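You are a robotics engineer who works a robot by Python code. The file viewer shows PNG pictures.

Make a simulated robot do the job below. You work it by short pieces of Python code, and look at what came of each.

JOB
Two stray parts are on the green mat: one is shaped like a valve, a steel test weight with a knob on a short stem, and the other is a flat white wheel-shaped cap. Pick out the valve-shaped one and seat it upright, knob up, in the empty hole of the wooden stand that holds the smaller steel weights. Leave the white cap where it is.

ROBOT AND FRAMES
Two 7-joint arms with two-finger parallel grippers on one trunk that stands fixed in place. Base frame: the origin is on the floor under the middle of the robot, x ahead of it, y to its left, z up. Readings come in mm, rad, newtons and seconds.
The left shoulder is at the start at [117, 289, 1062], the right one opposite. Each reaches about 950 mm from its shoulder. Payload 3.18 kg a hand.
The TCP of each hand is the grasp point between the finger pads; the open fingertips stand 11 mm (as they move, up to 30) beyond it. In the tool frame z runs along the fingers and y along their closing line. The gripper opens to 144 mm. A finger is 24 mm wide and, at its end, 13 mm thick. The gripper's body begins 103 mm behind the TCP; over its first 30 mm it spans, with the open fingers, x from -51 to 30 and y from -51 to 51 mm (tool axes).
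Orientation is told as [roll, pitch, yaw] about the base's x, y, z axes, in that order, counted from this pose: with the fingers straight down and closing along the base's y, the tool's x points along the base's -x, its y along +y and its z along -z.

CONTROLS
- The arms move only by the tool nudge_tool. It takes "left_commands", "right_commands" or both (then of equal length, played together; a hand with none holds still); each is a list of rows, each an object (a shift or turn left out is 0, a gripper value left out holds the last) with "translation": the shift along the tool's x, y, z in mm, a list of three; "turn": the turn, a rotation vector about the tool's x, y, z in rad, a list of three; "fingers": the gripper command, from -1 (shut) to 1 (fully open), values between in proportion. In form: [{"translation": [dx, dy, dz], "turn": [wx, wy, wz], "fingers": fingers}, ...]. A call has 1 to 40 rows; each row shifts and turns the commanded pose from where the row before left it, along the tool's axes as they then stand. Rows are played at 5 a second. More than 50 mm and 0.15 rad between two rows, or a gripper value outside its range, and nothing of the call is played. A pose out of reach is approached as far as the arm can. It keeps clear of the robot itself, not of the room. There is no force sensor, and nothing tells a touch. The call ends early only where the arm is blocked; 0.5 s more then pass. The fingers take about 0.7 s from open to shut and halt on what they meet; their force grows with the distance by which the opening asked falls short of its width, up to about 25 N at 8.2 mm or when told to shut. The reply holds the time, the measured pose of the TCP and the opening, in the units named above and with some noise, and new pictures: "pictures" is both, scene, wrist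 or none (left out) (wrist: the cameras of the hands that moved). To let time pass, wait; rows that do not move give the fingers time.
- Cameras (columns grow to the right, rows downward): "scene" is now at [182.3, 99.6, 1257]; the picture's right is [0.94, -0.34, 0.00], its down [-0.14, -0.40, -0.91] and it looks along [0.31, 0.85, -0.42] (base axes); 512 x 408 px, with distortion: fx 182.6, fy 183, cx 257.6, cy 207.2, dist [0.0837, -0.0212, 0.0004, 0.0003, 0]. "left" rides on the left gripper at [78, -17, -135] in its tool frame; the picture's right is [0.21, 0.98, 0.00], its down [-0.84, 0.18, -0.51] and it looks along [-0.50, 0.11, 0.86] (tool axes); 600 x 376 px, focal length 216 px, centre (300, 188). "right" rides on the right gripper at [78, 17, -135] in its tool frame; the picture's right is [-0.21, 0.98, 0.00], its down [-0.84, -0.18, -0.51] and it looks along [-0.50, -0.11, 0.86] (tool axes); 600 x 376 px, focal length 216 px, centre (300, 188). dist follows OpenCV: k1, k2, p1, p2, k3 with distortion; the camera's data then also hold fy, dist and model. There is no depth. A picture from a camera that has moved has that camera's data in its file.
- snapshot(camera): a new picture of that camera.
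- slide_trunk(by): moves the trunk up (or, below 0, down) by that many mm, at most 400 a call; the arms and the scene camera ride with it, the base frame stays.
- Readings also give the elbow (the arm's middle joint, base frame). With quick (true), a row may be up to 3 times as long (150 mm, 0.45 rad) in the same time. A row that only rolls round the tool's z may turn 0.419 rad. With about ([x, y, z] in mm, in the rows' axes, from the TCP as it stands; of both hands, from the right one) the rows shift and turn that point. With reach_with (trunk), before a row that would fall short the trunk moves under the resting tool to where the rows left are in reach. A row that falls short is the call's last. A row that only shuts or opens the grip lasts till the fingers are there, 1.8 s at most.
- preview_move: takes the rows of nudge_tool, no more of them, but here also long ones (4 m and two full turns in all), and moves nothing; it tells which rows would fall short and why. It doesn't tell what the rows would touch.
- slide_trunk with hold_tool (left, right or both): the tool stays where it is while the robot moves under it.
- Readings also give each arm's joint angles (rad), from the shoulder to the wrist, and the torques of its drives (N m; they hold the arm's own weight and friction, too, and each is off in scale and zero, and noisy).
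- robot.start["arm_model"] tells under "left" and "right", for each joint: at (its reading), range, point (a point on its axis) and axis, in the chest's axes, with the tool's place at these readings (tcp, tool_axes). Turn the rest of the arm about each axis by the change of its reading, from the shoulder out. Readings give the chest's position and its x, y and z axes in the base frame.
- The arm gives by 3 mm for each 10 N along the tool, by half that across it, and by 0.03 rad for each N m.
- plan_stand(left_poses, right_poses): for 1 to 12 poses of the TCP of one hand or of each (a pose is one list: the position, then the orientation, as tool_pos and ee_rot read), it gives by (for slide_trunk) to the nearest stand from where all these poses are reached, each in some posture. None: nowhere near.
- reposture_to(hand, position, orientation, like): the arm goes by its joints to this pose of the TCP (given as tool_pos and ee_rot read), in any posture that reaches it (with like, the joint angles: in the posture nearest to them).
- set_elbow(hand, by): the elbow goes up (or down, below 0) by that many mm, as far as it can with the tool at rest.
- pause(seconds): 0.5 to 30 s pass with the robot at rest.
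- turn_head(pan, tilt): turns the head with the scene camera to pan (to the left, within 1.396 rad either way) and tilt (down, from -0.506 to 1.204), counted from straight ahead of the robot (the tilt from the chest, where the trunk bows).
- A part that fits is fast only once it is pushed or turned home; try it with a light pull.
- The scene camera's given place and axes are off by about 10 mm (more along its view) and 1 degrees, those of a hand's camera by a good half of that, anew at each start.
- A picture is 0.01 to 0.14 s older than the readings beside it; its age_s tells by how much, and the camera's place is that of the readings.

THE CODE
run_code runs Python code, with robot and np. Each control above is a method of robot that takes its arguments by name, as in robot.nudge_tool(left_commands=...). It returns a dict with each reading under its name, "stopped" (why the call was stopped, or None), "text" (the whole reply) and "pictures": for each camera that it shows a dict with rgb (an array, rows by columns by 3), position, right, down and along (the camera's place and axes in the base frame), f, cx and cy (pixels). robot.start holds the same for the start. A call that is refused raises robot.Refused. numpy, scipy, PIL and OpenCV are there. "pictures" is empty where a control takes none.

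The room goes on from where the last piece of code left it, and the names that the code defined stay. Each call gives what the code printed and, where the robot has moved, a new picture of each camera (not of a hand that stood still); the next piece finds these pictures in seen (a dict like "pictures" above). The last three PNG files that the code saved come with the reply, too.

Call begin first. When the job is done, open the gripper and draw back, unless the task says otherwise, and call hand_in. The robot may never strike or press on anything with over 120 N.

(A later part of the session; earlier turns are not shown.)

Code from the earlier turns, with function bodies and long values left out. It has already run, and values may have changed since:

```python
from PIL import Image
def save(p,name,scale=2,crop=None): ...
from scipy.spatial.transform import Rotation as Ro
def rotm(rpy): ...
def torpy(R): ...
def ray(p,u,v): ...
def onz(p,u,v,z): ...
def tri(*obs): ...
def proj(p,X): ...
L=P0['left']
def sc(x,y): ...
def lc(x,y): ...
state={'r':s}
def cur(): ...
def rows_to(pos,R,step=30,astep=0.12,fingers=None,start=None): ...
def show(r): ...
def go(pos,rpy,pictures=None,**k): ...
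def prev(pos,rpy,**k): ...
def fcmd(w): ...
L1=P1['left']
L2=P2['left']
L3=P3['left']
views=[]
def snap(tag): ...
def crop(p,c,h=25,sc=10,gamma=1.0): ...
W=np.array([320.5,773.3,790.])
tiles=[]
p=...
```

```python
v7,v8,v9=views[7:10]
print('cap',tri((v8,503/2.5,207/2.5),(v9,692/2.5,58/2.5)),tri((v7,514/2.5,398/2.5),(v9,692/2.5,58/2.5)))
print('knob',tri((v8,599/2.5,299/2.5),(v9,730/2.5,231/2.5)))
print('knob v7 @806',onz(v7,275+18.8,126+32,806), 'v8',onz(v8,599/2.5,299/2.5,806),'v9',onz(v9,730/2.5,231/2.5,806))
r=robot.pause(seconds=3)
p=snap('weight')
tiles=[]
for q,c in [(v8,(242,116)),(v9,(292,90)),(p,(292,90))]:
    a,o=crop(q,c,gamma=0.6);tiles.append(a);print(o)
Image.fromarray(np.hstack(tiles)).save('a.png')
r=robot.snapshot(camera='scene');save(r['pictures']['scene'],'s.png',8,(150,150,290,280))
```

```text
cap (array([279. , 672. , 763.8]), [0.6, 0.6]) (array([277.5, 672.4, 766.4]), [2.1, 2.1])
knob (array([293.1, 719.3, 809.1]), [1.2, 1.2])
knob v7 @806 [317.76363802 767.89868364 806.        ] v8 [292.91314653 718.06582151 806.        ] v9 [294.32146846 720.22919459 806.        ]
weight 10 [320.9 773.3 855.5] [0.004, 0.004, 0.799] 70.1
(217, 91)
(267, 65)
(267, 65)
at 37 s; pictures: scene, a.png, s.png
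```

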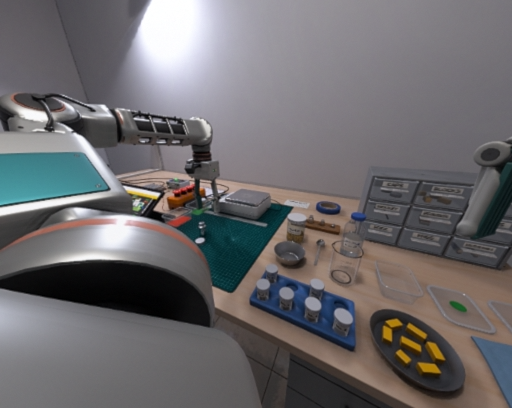

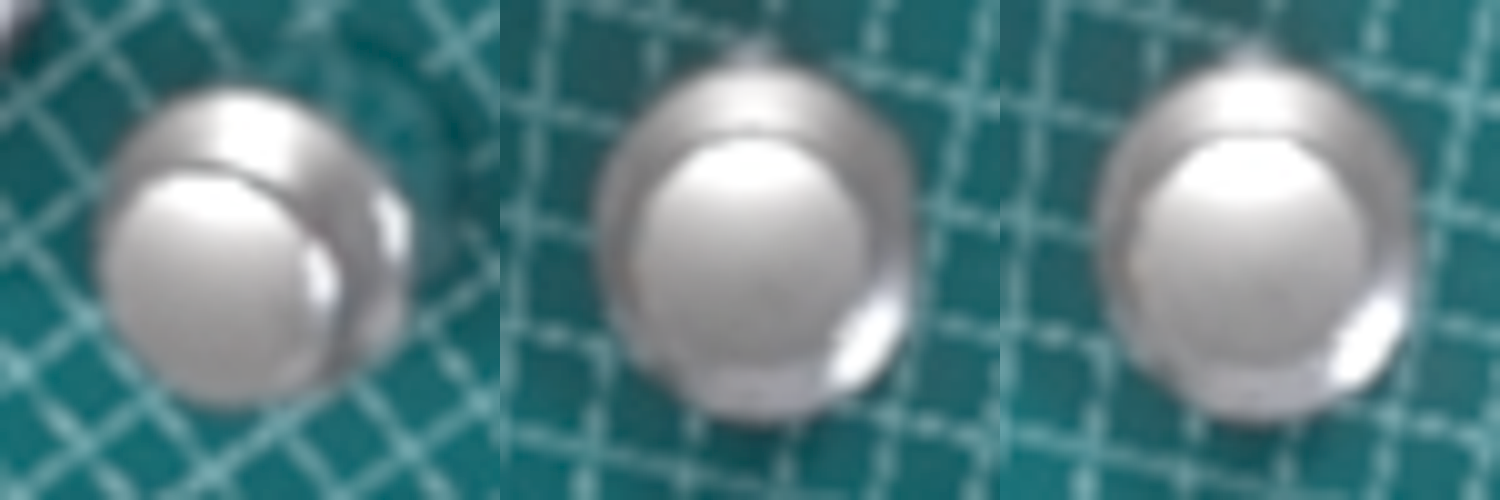

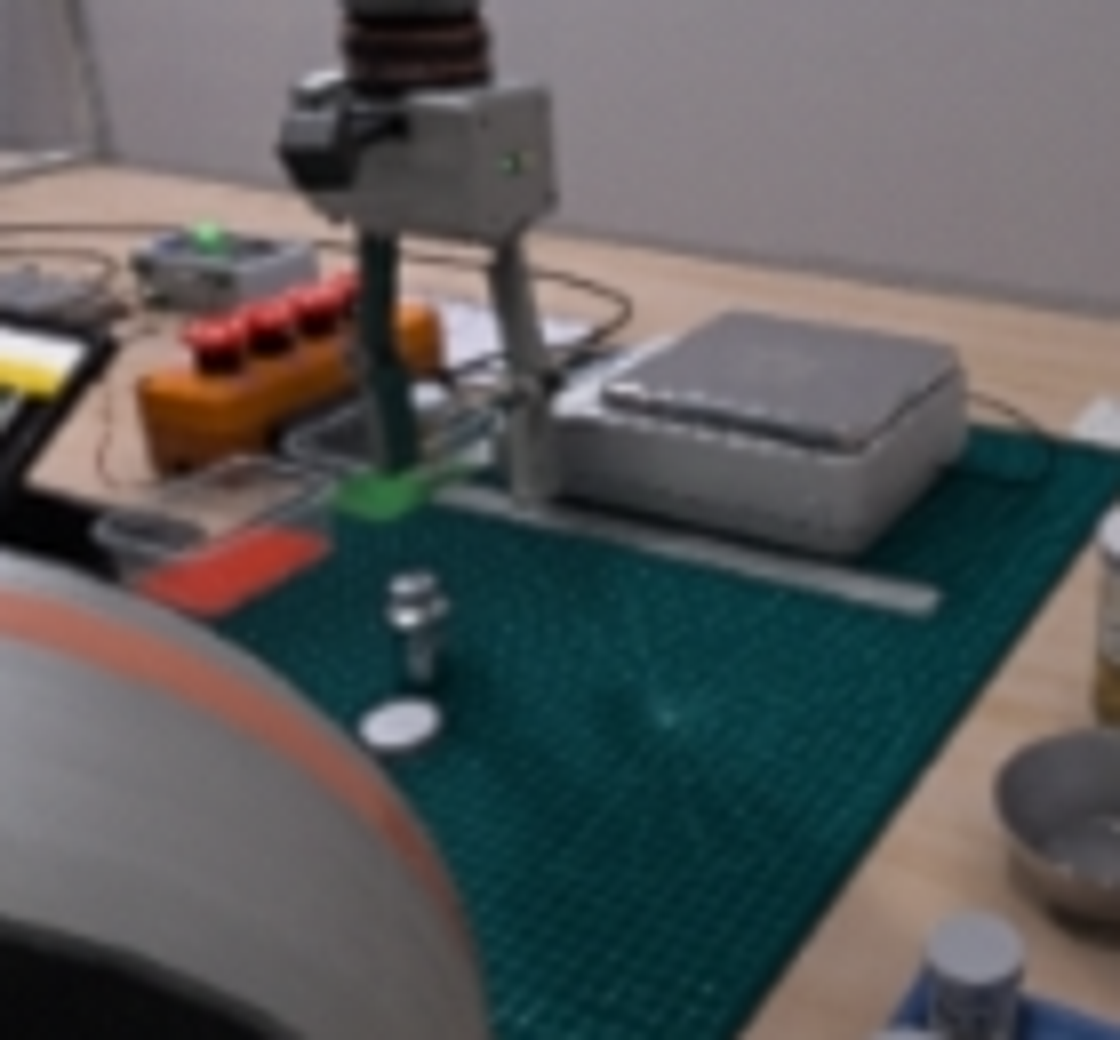

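```python
from scipy.optimize import least_squares
V={i:views[i] for i in range(len(views))};V.update({'L0':L,'L1':L1,'L2':L2,'L3':L3})
F={
'c1':{0:(681,629),3:(1088,446),4:(1128,478),6:(1077,655),'L3':(625,610),'L2':(517,659)},
'c2':{0:(885,656),1:(647,667),2:(1129,510),3:(1268,140),4:(1349,130),6:(1176,517),'L3':(801,633),'L2':(659,674)},
'c3':{0:(853,730),1:(564,714),2:(1162,600),3:(1447,185),6:(1284,535),'L3':(780,700),'L2':(654,726)},
'c4':{0:(667,706),1:(402,602),3:(1228,473),4:(1285,505),6:(1168,667),'L3':(618,680),'L2':(519,711)},
'g':{3:(1146,272),4:(1198,285),2:(1020,527),1:(614,610)},
'b1':{0:(261,321),1:(138,98),2:(461,586),3:(710,676),4:(709,723),'L3':(267,357)},
'b2':{0:(309,494),2:(572,676),3:(848,694),4:(859,741),'L3':(307,496)},
'star':{'L0':(938,431),'L1':(556,246),'L2':(853,218),1:(1407,387),6:(511,283),8:(470,447),9:(424,205)},
'cap':{'L0':(1034,291),'L1':(763,139),'L2':(1085,115),7:(514,398),8:(503,207),9:(692,58)},
'r1':{0:(1093,191),'L3':(914,253),'L2':(692,421),1:(1049,443),6:(761,452),9:(302,468),8:(564,661),7:(836,672)},
}
OBS=[(k,v,np.array(q)/2.5,0.7) for k,d in F.items() for v,q in d.items()]
for v,q in {0:(294.4,150.15),1:(295.9,148.75),2:(296.55,152.25),3:(296.05,153.3),4:(294.45,165.75),'L3':(259.2,159.1)}.items(): OBS.append(('hole',v,np.array(q),0.3))
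for v,q in {8:(217+21.8,91+29.0),9:(267+25.0,65+25.2),10:(267+25.0,65+25.2)}.items(): OBS.append(('knob',v,np.array(q),0.4))
def camRT(p):
    M=np.array([p['right'],p['down'],p['along']],float).T
    U,_,Vt=np.linalg.svd(M);return U@Vt,np.array(p['position'],float)
def corr(p,c,e=None):
    R,t=camRT(p)
    if e is not None:
        piv=t+R[:,2]*157
        Re=Ro.from_rotvec(e[3:]).as_matrix();R=Re@R;t=piv+Re@(t-piv)+e[:3]
    t=t+R@c[:3];R=R@Ro.from_rotvec(c[3:6]).as_matrix()
    q=dict(p);q.update(position=t,right=R[:,0],down=R[:,1],along=R[:,2],f=p['f']*(1+c[6]));return q
def BA(OBS,V):
    names=sorted({o[0] for o in OBS});vs=list({o[1]:0 for o in OBS})
    X0=[tri(*[(V[o[1]],*o[2]) for o in OBS if o[0]==n])[0] for n in names]
    x0=np.r_[np.zeros(7),np.zeros(6*len(vs)),np.ravel(X0)]
    def un(x): return x[:7],dict(zip(vs,x[7:7+6*len(vs)].reshape(-1,6))),dict(zip(names,x[7+6*len(vs):].reshape(-1,3)))
    def res(x):
        c,E,X=un(x);C={v:corr(V[v],c,E[v]) for v in vs}
        r=[(proj(C[v],X[n])-q)/sg for n,v,q,sg in OBS]
        return np.r_[np.ravel(r),c/np.array([5,5,5,.015,.015,.015,.005]),np.ravel([E[v]/np.array([.6,.6,.6,.003,.003,.003]) for v in vs])]
    so=least_squares(res,x0,loss='soft_l1',x_scale='jac')
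    c,E,X=un(so.x);cov=np.linalg.inv(so.jac.T@so.jac);sd=un(np.sqrt(np.diag(cov)))
    rr=so.fun[:2*len(OBS)].reshape(-1,2)*np.array([o[3] for o in OBS])[:,None]
    print('rms px',np.sqrt((rr**2).mean()),'c',c.round(4),'sd',sd[0].round(4))
    for n in names: print(n,X[n].round(1),sd[2][n].round(1))
    for o,e in zip(OBS,rr):
        if np.abs(e).max()>1.2: print('big',o[0],o[1],e.round(1))
    return c,E,X
c,E,X=BA(OBS,V)
for v in E: print(v,E[v].round(3))
```

```text
rms px 8.41390152512008 c [ 4.0587e+00 -4.5345e+00 -2.5567e+00 -6.4000e-03 -6.2000e-03 -3.5000e-03
  2.8000e-03] sd [6.6610e-01 3.3855e+00 5.4248e+00 2.9000e-03 2.2000e-03 2.3000e-03
 4.5000e-03]
b1 [845.  554.4 754.4] [2.5 1.4 6.9]
b2 [908.  618.1 754.2] [3.1 1.1 6.9]
c1 [809.5 800.5 753.7] [2.  1.2 6.8]
c2 [719.4 890.4 752.6] [1.  1.6 6.7]
c3 [771.8 943.4 753.3] [1.6 2.2 6.7]
c4 [862.6 853.7 753.1] [2.2 1.7 6.8]
cap [275.2 671.4 761.5] [0.7 0.7 6.5]
g [741.7 841.9 753.3] [1.6 1.8 7. ]
hole [687.8 682.8 765.2] [0.5 0.4 6.6]
knob [289.5 717.9 803.3] [0.7 0.6 6.9]
r1 [538.2 700.6 753.2] [0.6 0.6 6.4]
star [390.6 651.3 753.3] [0.7 0.7 6.5]
big b1 1 [ 53.2 -86.6]
big star 8 [0.8 1.2]
0 [-0.318 -0.352 -0.047 -0.001  0.    -0.   ]
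3 [ 0.185  0.04   0.017  0.001 -0.001  0.002]
4 [-0.034 -0.111  0.058 -0.001  0.     0.001]
6 [-0.087  0.053 -0.378 -0.     0.002 -0.002]
L3 [-0.436  0.015 -0.001 -0.001  0.001  0.001]
L2 [ 0.232 -0.031 -0.38  -0.001 -0.    -0.002]
1 [ 0.459 -0.016  0.406  0.001 -0.    -0.004]
2 [0.053 0.459 0.011 0.001 0.    0.005]
L0 [-0.012 -0.091 -0.035 -0.001  0.    -0.   ]
L1 [-0.215 -0.195  0.035 -0.001  0.001 -0.   ]
8 [-0.273 -0.534  0.221 -0.001 -0.002  0.001]
9 [ 0.077  0.485 -0.114  0.001  0.001 -0.001]
7 [ 0.187 -0.086  0.134 -0.001 -0.     0.001]
10 [ 0.156  0.468  0.042  0.    -0.    -0.   ]
at 37 s; pictures: none, as the robot has not moved
```

```python
OBS=[(('b2' if (o[0]=='b1' and o[1]==1) else o[0]),)+o[1:] for o in OBS]
def snap(tag):
    r=robot.pause(seconds=0.5);state['r']=r
    r=robot.snapshot(camera='left');p=dict(r['pictures']['left'])
    p['tcp'],p['R']=cur();p['tag']=tag;p['w']=state['r']['left_gripper_width'];views.append(p);V[len(views)-1]=p
    print(tag,len(views)-1,p['tcp'],state['r']['left_ee_rot'],p['w'])
    return p
r=go([321,773,890],[0,0,0.8])
prev([265,690,880],[0,-0.5,0.8])
print(rotm([0,-0.5,0.8]).round(2))
prev([330,690,880],[0.5,0,0.8])
print(rotm([0.5,0,0.8]).round(2))
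prev([330,690,880],[-0.5,0,0.8])
```

```text
t 38.2 pos [320.8, 772.5, 890.2] rot [-0.003, -0.007, 0.8] w 70.1 stopped None
  q [1.44, 2.313, -0.909, 1.585, 2.69, -1.852, 0.838] tau [-1.4, 12.09, 10.44, -7.01, 0.03, -0.24, -0.07] elbow [45.4, 573.9, 1135.7]
every row is in reach
[[-0.61 -0.72  0.33]
 [-0.63  0.7   0.34]
 [-0.48  0.   -0.88]]
every row is in reach
[[-0.7  -0.63 -0.34]
 [-0.72  0.61  0.33]
 [ 0.    0.48 -0.88]]
left hand would fall short: row 5 (row 5: joint 5 at its end (1 is at the shoulder); short by 17.0 mm and 0.105 rad; another posture of the arm reaches the last pose; with reach_with the robot looks for a place from which the rows are in reach)
at 38 s; pictures: scene, left
```

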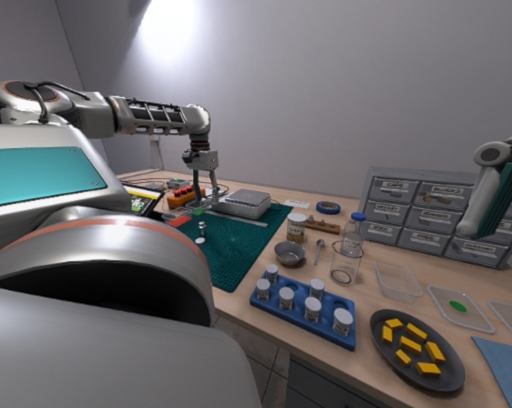

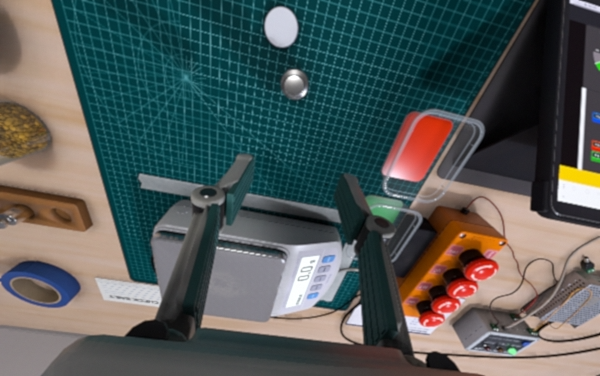

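```python
r=go([330,690,880],[0.5,0,0.8]);p=snap('lean');save(p,'a.png',2.5)
r=go([280,690,880],[0,-0.5,0.8]);p=snap('lean');save(p,'b.png',2.5)
W=np.array([289.5,718,780.]);tiles=[]
for p in views[-2:]:
    q=corr(p,c);a,o=crop(p,proj(q,W),h=35,gamma=0.6);tiles.append(a);print(o)
Image.fromarray(np.hstack(tiles)).save('c.png')
```

```text
t 39.8 pos [328.9, 690.8, 881.0] rot [0.501, 0.005, 0.801] w 70.1 stopped None
  q [1.161, 2.382, -0.654, 2.035, 2.473, -1.932, 1.395] tau [1.8, 11.12, 8.5, -8.34, -0.33, -0.65, -0.05] elbow [93.9, 554.4, 1191.4]
lean 11 [329.2 690.2 880. ] [0.499, 0.006, 0.801] 70.1
t 42.1 pos [280.4, 689.4, 878.9] rot [0.002, -0.502, 0.802] w 70.1 stopped None
  q [2.327, 2.517, -1.079, 2.293, 2.224, -1.904, 1.19] tau [-7.23, 0.52, 9.72, -4.43, -0.26, -0.09, -0.02] elbow [-97.6, 524.1, 959.0]
lean 12 [280.1 689.6 879.3] [0.002, -0.501, 0.802] 70.1
(259, 101)
(279, 93)
at 43 s; pictures: scene, left, a.png, b.png, c.png
```

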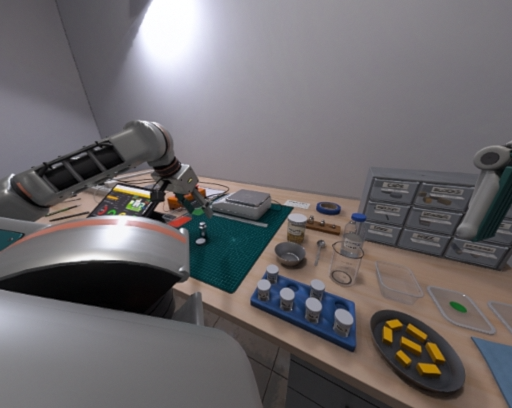

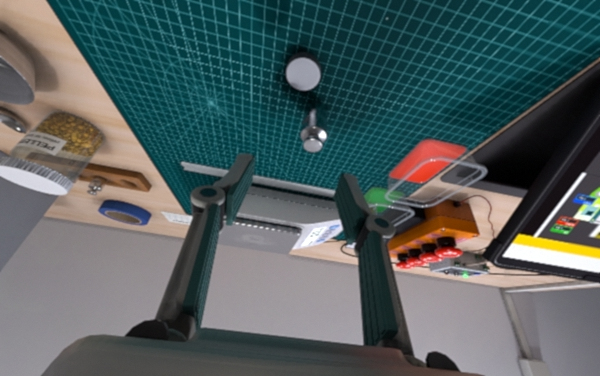

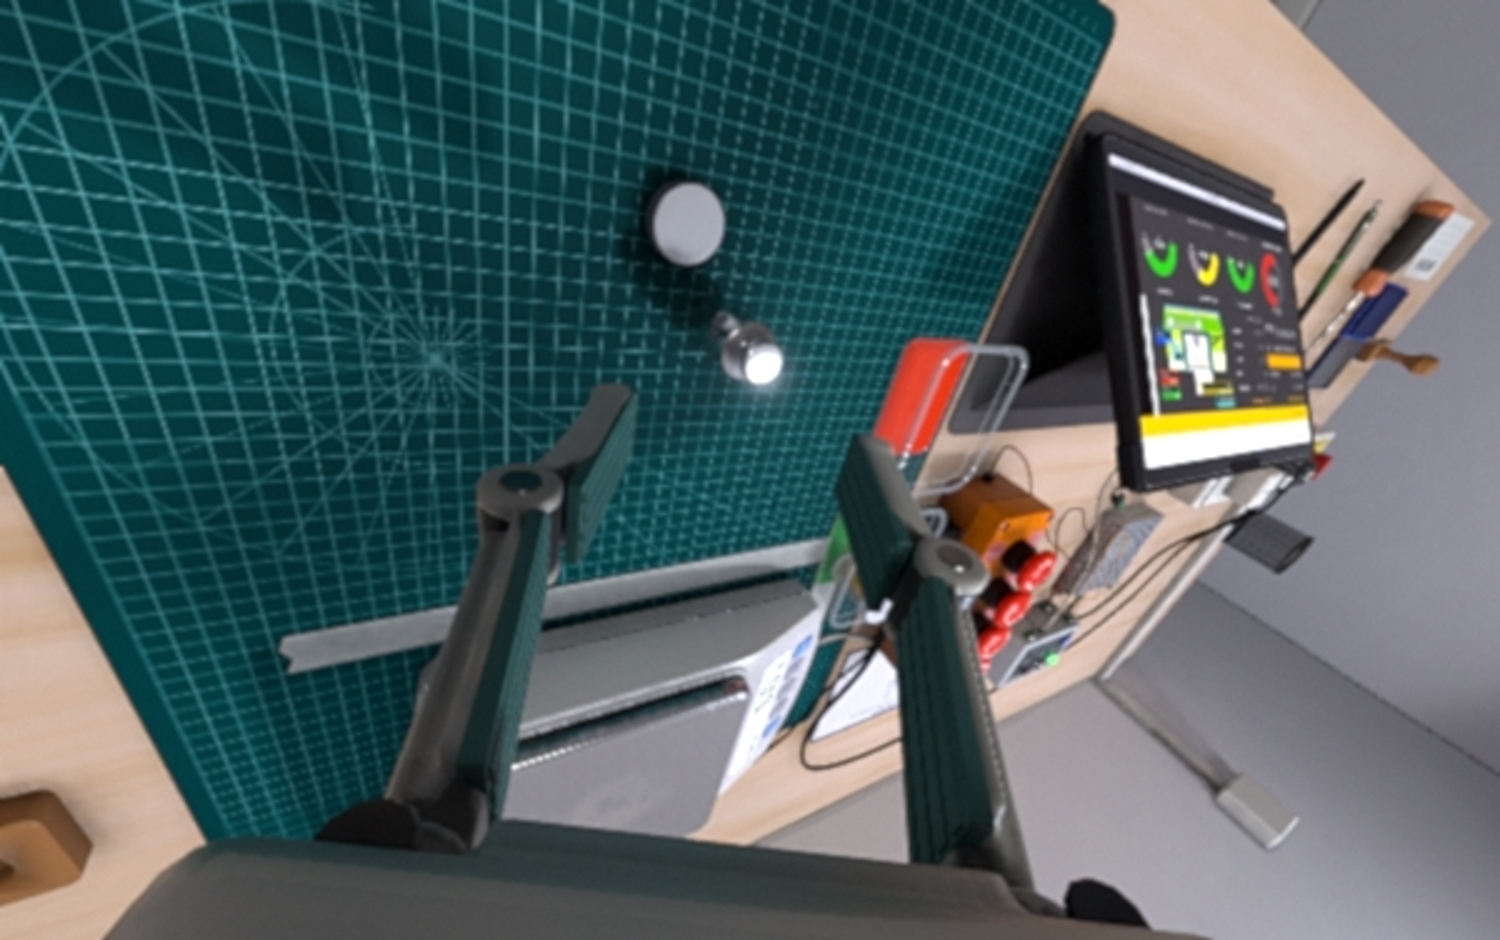

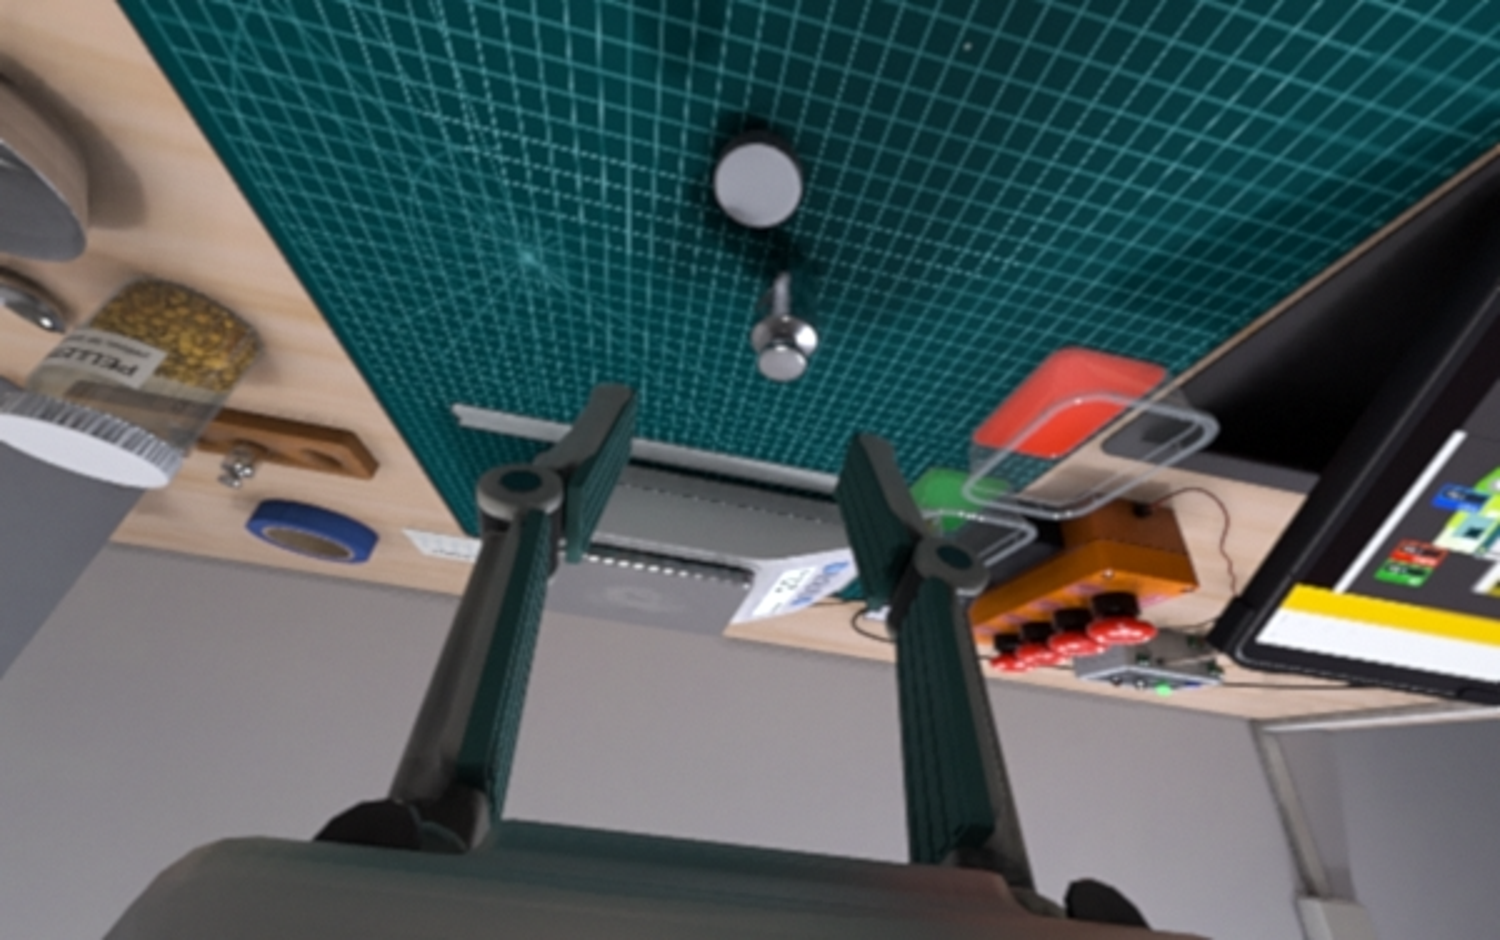

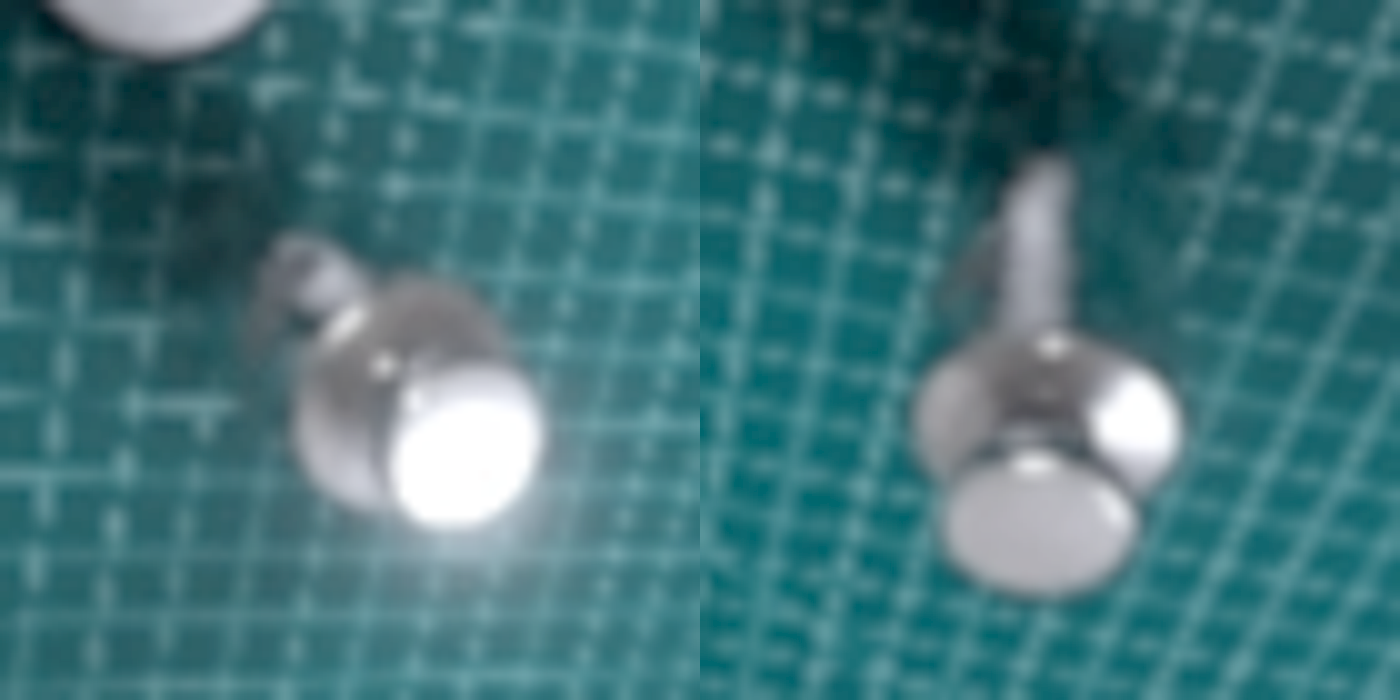

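```python
for k,v,q in [('star',11,(436,358)),('cap',11,(688,223)),('r1',11,(283,638)),('star',12,(529,258)),('cap',12,(758,184)),('r1',12,(453,405)),('c1',12,(403,529))]:
    OBS.append((k,v,np.array(q)/2.5,0.7))
for k,v,q in [('knob',11,(259+46.6,101+44.6)),('knob',12,(279+34.0,93+52.5)),('sh',11,(259+40.3,101+39.5)),('sh',12,(279+34.9,93+42.5)),('sh',9,(267+25.6,65+24.2)),('sh',8,(217+25.6,91+24.0))]:
    OBS.append((k,v,np.array(q),0.4))
c,E,X=BA(OBS,V)
r=go([290,718,870],[0,0,0.8]);p=snap('weight')
q=corr(p,c);a,o=crop(p,proj(q,X['sh']),h=25,sc=16,gamma=0.6);print(o,proj(q,X['sh']),proj(q,X['knob']));Image.fromarray(a).save('a.png')
```

```text
rms px 0.3181165152575182 c [ 4.2514e+00 -4.3101e+00 -1.2828e+00 -4.7000e-03 -7.2000e-03 -3.1000e-03
  2.0000e-04] sd [0.6077 1.0873 1.5765 0.0025 0.002  0.002  0.0036]
b1 [844.7 553.5 753.5] [2.3 1.3 2.9]
b2 [908.8 617.6 752.9] [2.5 0.9 2.7]
c1 [809.7 800.4 752.9] [1.9 1.1 2.6]
c2 [719.5 890.  752.2] [1.  1.5 2.3]
c3 [771.8 942.7 752.9] [1.5 2.1 2.5]
c4 [862. 853. 753.] [2.2 1.6 2.6]
cap [275.3 671.1 760.1] [0.6 0.6 1.4]
g [741.5 841.4 753.3] [1.6 1.8 3. ]
hole [688.  682.7 764.5] [0.5 0.4 2. ]
knob [289.1 718.4 805.5] [0.6 0.6 1.3]
r1 [538.3 700.4 752.7] [0.6 0.6 1.6]
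sh [289.1 718.5 791.3] [0.6 0.6 1.3]
star [390.7 650.8 752.2] [0.6 0.6 1.5]
big cap L2 [-1.2 -0. ]
t 44.2 pos [292.2, 718.1, 870.9] rot [-0.004, -0.001, 0.794] w 70.1 stopped None
  q [1.843, 2.295, -0.993, 1.84, 2.646, -2.121, 1.18] tau [-3.48, 6.56, 11.13, -4.7, -0.06, -0.19, -0.05] elbow [-9.5, 579.9, 1063.4]
weight 13 [292.4 718.  870.8] [-0.002, -0.003, 0.794] 70.1
(275, 128) [299.66811649 153.01654179] [299.4279504  158.30818003]
at 45 s; pictures: scene, left, a.png
```

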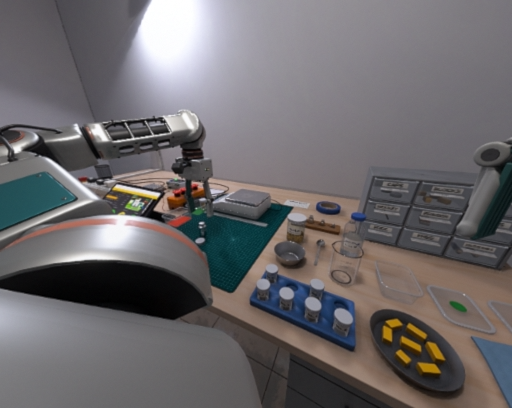

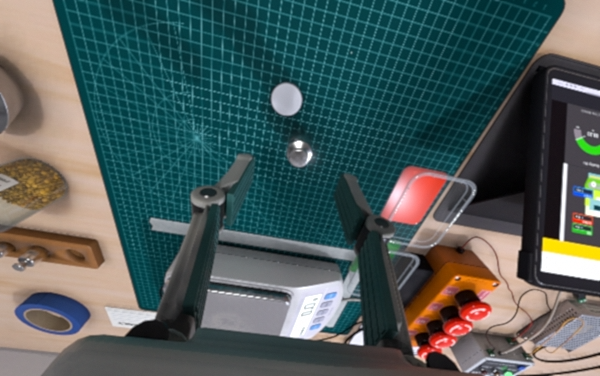

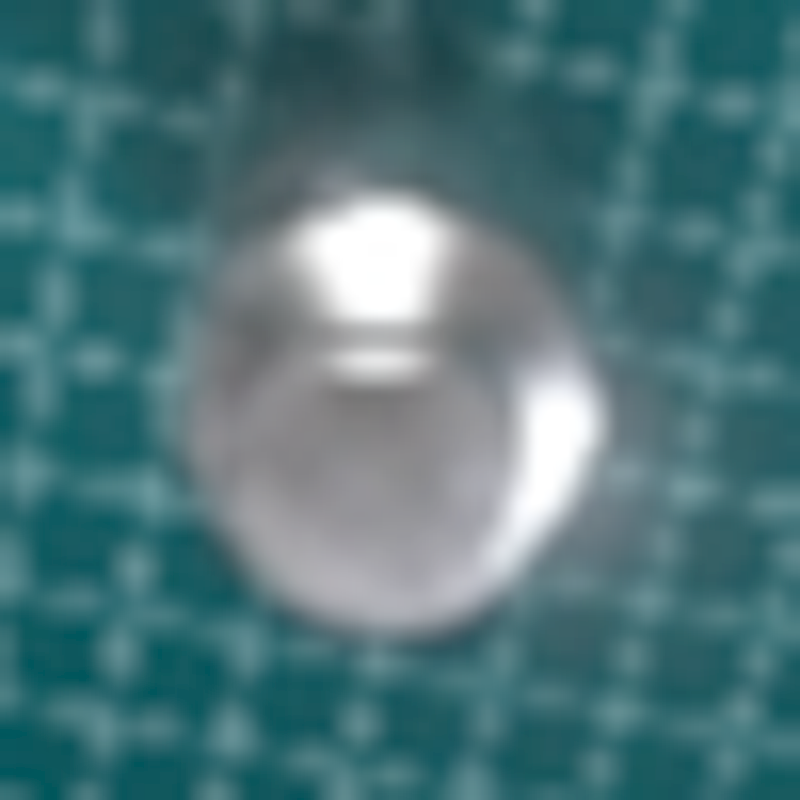

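```python
def avgpose(n=3):
    ps=[];rs=[]
    for i in range(n):
        r=robot.pause(seconds=0.5);ps.append(r['left_tool_pos']);rs.append(r['left_ee_rot'])
    r=dict(r);r['left_tool_pos']=np.mean(ps,0).round(2).tolist();r['left_ee_rot']=np.mean(rs,0).round(4).tolist();state['r']=r
    print('avg',r['left_tool_pos'],r['left_ee_rot'],'sd',np.std(ps,0).round(2),np.std(rs,0).round(4))
    return r
r=go([289.1,718.4,845],[0,0,0.8],step=12,fingers=fcmd(56))
avgpose(4)
p=snap('weight')
q=corr(p,c);a,o=crop(p,proj(q,X['sh']),h=25,sc=16,gamma=0.6);print(o,proj(q,X['sh']),proj(q,X['knob']));Image.fromarray(a).save('a.png')
```

```text
t 45.7 pos [287.8, 719.3, 845.2] rot [0.006, 0.002, 0.798] w 56.0 stopped None
  q [1.899, 2.288, -1.075, 1.876, 2.571, -2.08, 1.169] tau [-2.81, 5.94, 10.93, -3.73, -0.1, -0.1, -0.07] elbow [-15.5, 580.9, 1049.9]
avg [287.62, 719.4, 845.18] [0.006, 0.002, 0.798] sd [0.04 0.   0.04] [0. 0. 0.]
weight 14 [287.6 719.4 845.2] [0.006, 0.002, 0.798] 56.0
(270, 138) [295.27196413 163.30723748] [294.8470806 169.8576068]
at 48 s; pictures: scene, left, a.png
```

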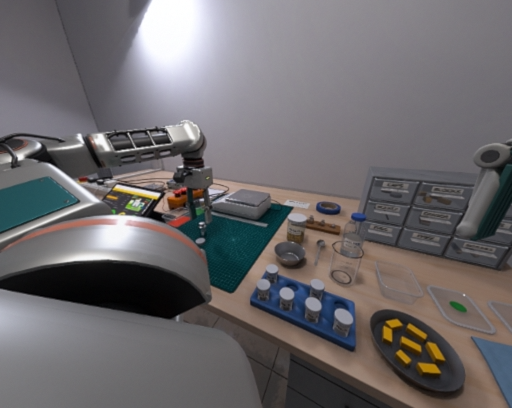

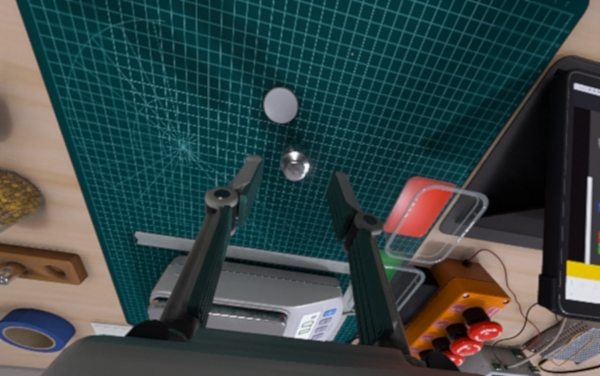

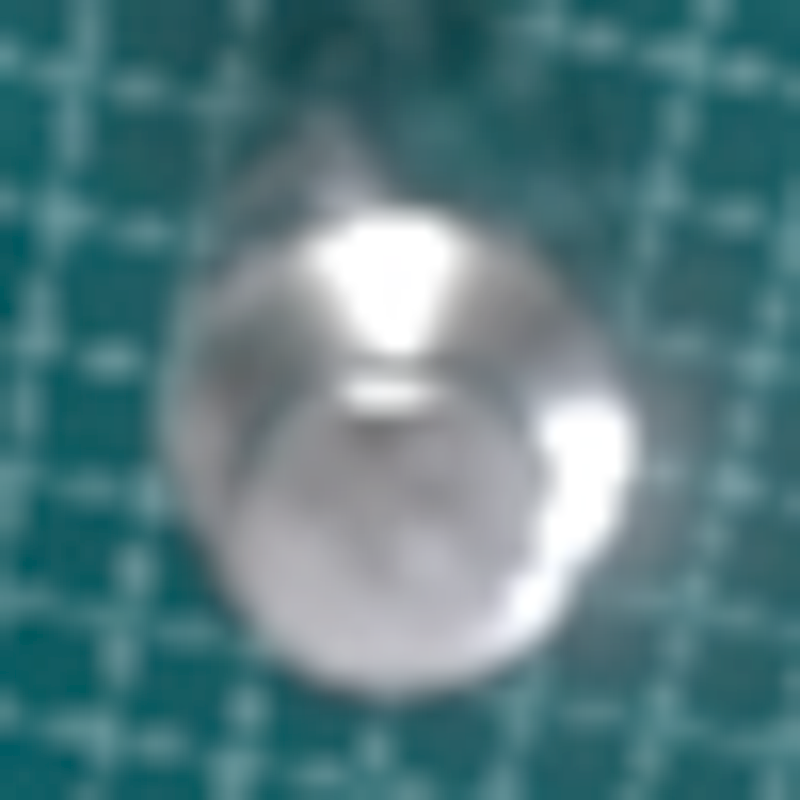

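```python
def settle(pos,rpy,n=3,tol=0.4,atol=0.003,gain=1.0):
    R=rotm(rpy)
    for i in range(n):
        p0,Ra=cur();e=np.array(pos)-p0;a=np.linalg.norm(Ro.from_matrix(Ra.T@R).as_rotvec())
        if np.abs(e).max()<tol and a<atol: break
        rows=rows_to(pos,R,step=10)
        for w in rows:
            w['translation']=[gain*x for x in w['translation']];w['turn']=[gain*x for x in w['turn']]
        robot.nudge_tool(left_commands=rows);r=robot.pause(seconds=0.5);state['r']=r
        print('  settle',r['left_tool_pos'],r['left_ee_rot'])
r=go([289.1,718.4,803],[0,0,0.8],step=8)
settle([289.1,718.4,802],[0,0,0.8])
p=snap('weight')
q=corr(p,c);a,o=crop(p,proj(q,X['sh']),h=50,sc=10,gamma=0.6);print(o,proj(q,X['sh']),proj(q,X['knob']));Image.fromarray(a).save('a.png')
r=robot.snapshot(camera='scene');save(r['pictures']['scene'],'s.png',10,(160,170,250,260))
```

```text
t 50.0 pos [288.8, 719.1, 802.0] rot [0.001, -0.001, 0.807] w 56.0 stopped None
  q [2.005, 2.272, -1.215, 1.92, 2.454, -2.012, 1.161] tau [-3.65, 4.53, 11.57, -3.18, 0.0, -0.18, 0.01] elbow [-20.0, 585.6, 1022.2]
  settle [289.2, 719.0, 802.1] [-0.001, -0.002, 0.798]
  settle [288.8, 716.6, 803.4] [-0.001, -0.002, 0.798]
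  settle [289.7, 718.9, 801.6] [-0.004, 0.008, 0.798]
weight 15 [289.7 718.8 801.7] [-0.004, 0.008, 0.798] 56.0
(246, 137) [296.47961442 186.73932791] [295.86678831 196.62954199]
at 54 s; pictures: scene, left, a.png, s.png
```

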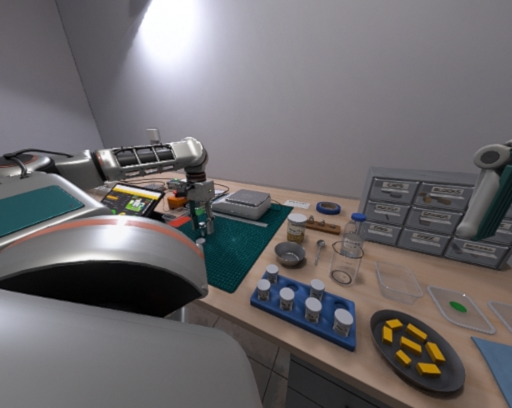

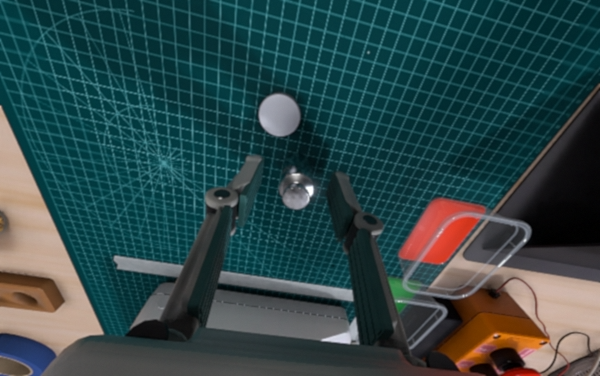

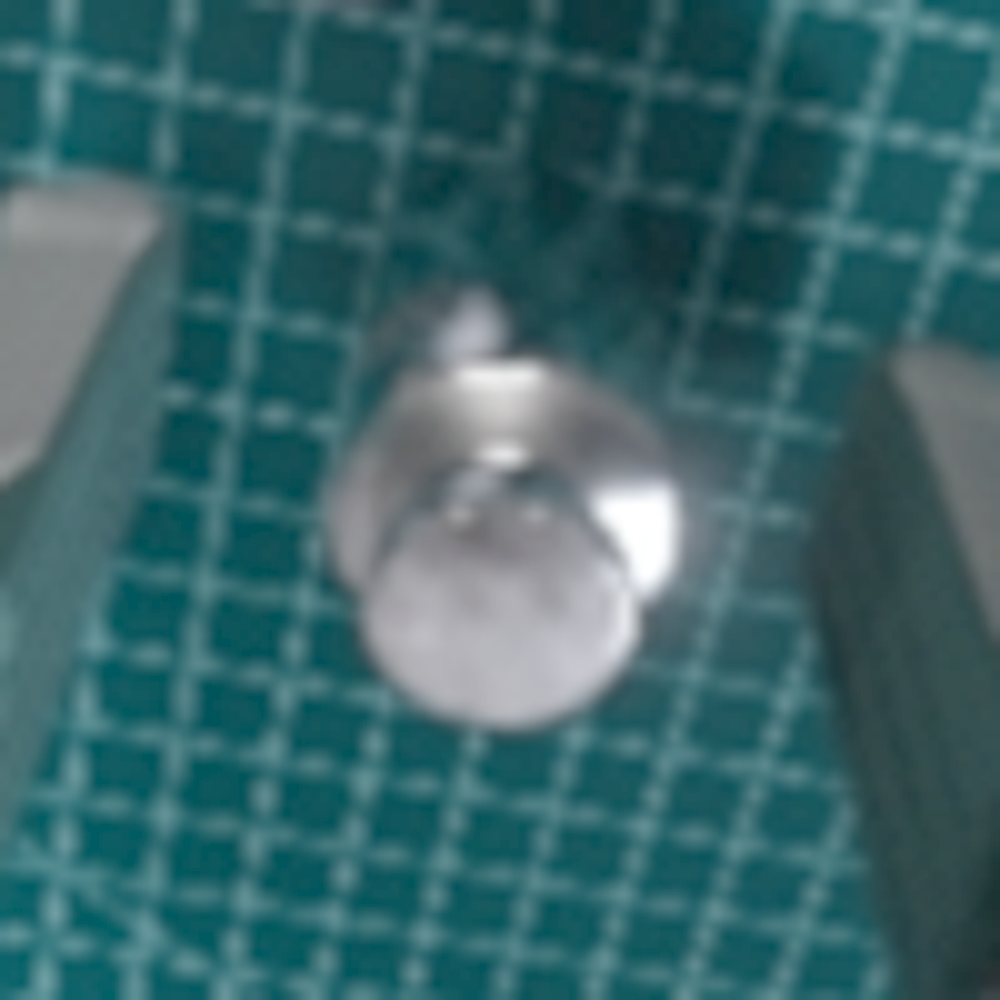

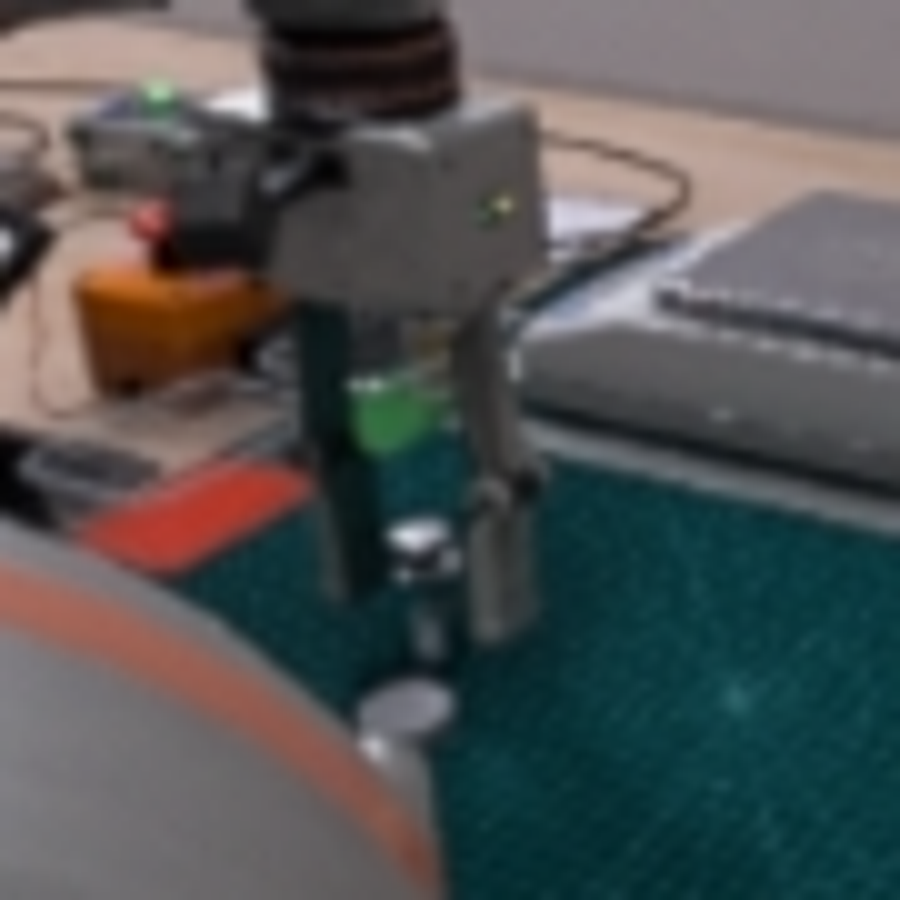

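```python
r=robot.nudge_tool(left_commands=[{'fingers':fcmd(w)} for w in (44,36)]);show(r)
r=robot.nudge_tool(left_commands=[{'fingers':fcmd(w)} for w in (31,26,21,14)]+[{},{}]);show(r);state['r']=r
p=snap('grip')
q=corr(p,c);a,o=crop(p,(296,187),h=50,sc=10,gamma=0.6);print(o,proj(q,X['sh']),proj(q,X['knob']));Image.fromarray(a).save('a.png')
r=robot.snapshot(camera='scene');save(r['pictures']['scene'],'s.png',10,(160,170,250,260))
```

```text
t 54.4 pos [289.7, 718.8, 801.7] rot [-0.004, 0.008, 0.798] w 35.8 stopped None
  q [2.002, 2.267, -1.218, 1.911, 2.461, -2.014, 1.148] tau [-3.42, 4.8, 11.3, -3.41, 0.01, -0.17, -0.05] elbow [-17.0, 584.9, 1022.8]
t 56.0 pos [289.6, 719.0, 801.6] rot [-0.004, 0.008, 0.798] w 26.5 stopped None
  q [2.002, 2.267, -1.218, 1.909, 2.459, -2.014, 1.148] tau [-2.96, 4.84, 11.15, -3.24, 0.02, -0.18, -0.07] elbow [-17.0, 584.9, 1022.8]
grip 16 [289.6 719.  801.6] [-0.004, 0.008, 0.798] 26.5
(246, 137) [296.28653452 186.69159934] [295.65793432 196.57981777]
at 57 s; pictures: scene, left, a.png, s.png
```

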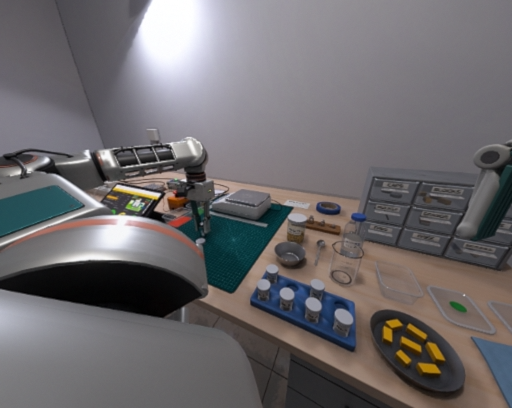

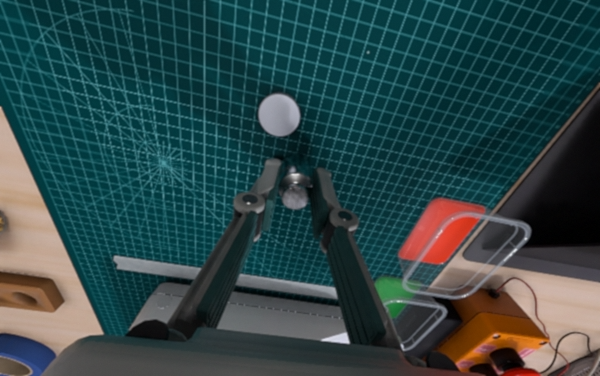

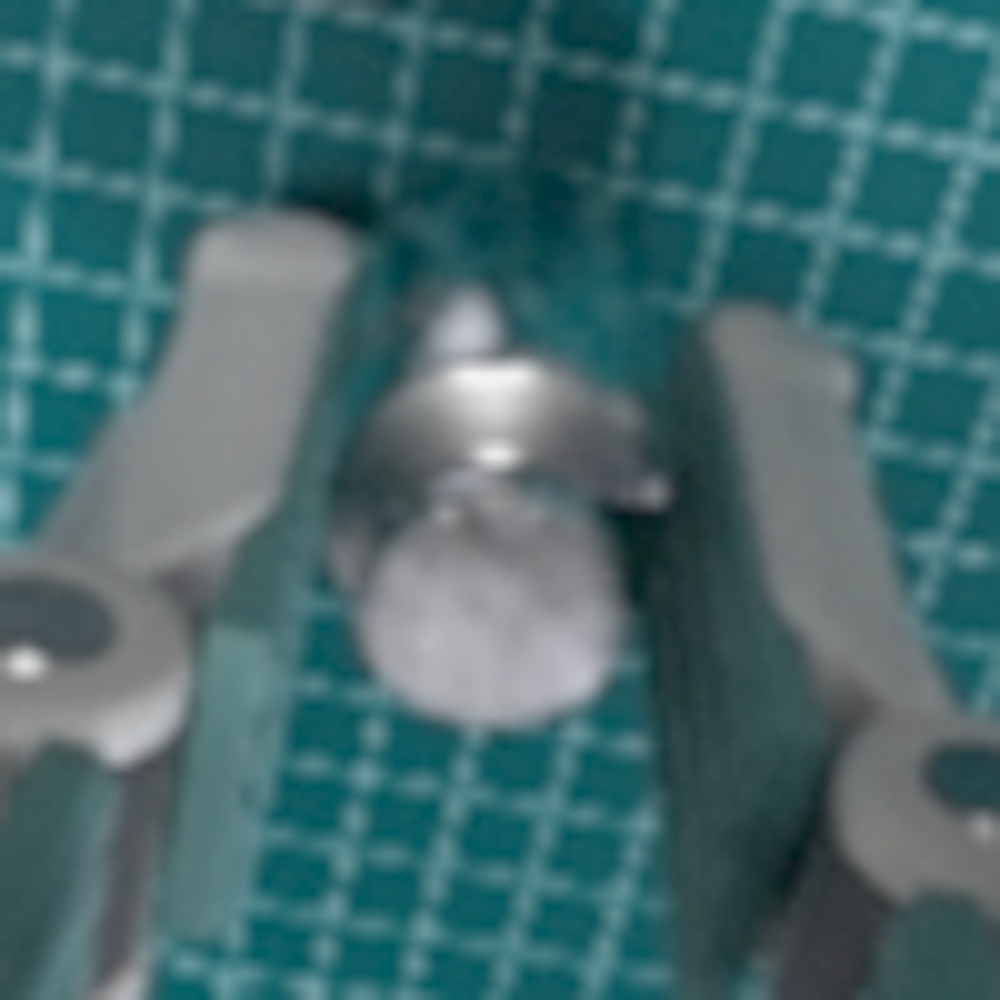

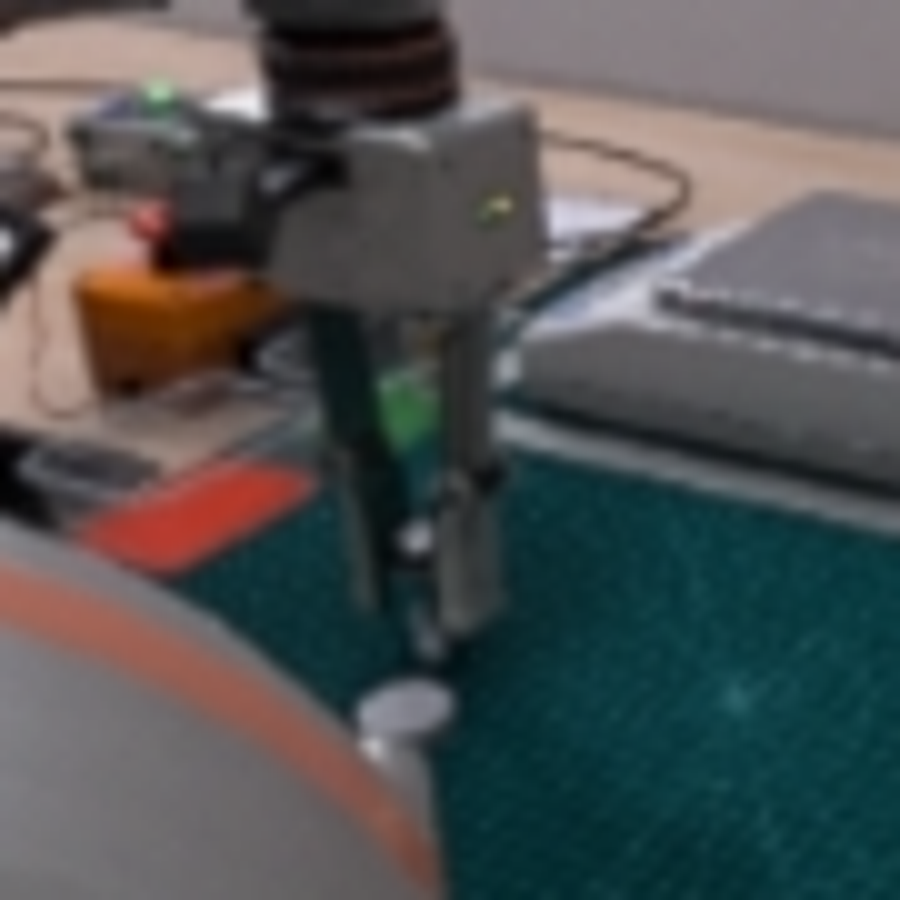

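```python
G=views[16]
r=go([289.6,719,825],[0,0,0.8],step=6,fingers=-1)
r=go([292,719,890],[0,0,0.8],step=16)
p=snap('held')
a,o=crop(p,(296,187),h=50,sc=10,gamma=0.6);Image.fromarray(a).save('a.png')
r=robot.snapshot(camera='scene');save(r['pictures']['scene'],'s.png',10,(160,160,250,260))
prev([480,730,890],[0,0,0])
```

```text
t 58.1 pos [290.2, 718.0, 824.3] rot [-0.001, -0.001, 0.807] w 26.5 stopped None
  q [1.962, 2.278, -1.143, 1.897, 2.517, -2.054, 1.175] tau [-2.7, 5.32, 12.15, -4.15, 0.07, -0.23, -0.02] elbow [-16.7, 583.5, 1034.5]
t 59.7 pos [290.8, 717.9, 889.4] rot [0.0, 0.001, 0.796] w 26.5 stopped None
  q [1.796, 2.302, -0.941, 1.813, 2.69, -2.149, 1.185] tau [-3.26, 7.76, 11.91, -5.37, 0.05, -0.27, -0.07] elbow [-8.7, 576.2, 1073.6]
held 17 [290.8 718.  889.9] [0.0, 0.001, 0.796] 26.5
every row is in reach
at 60 s; pictures: scene, left, a.png, s.png
```

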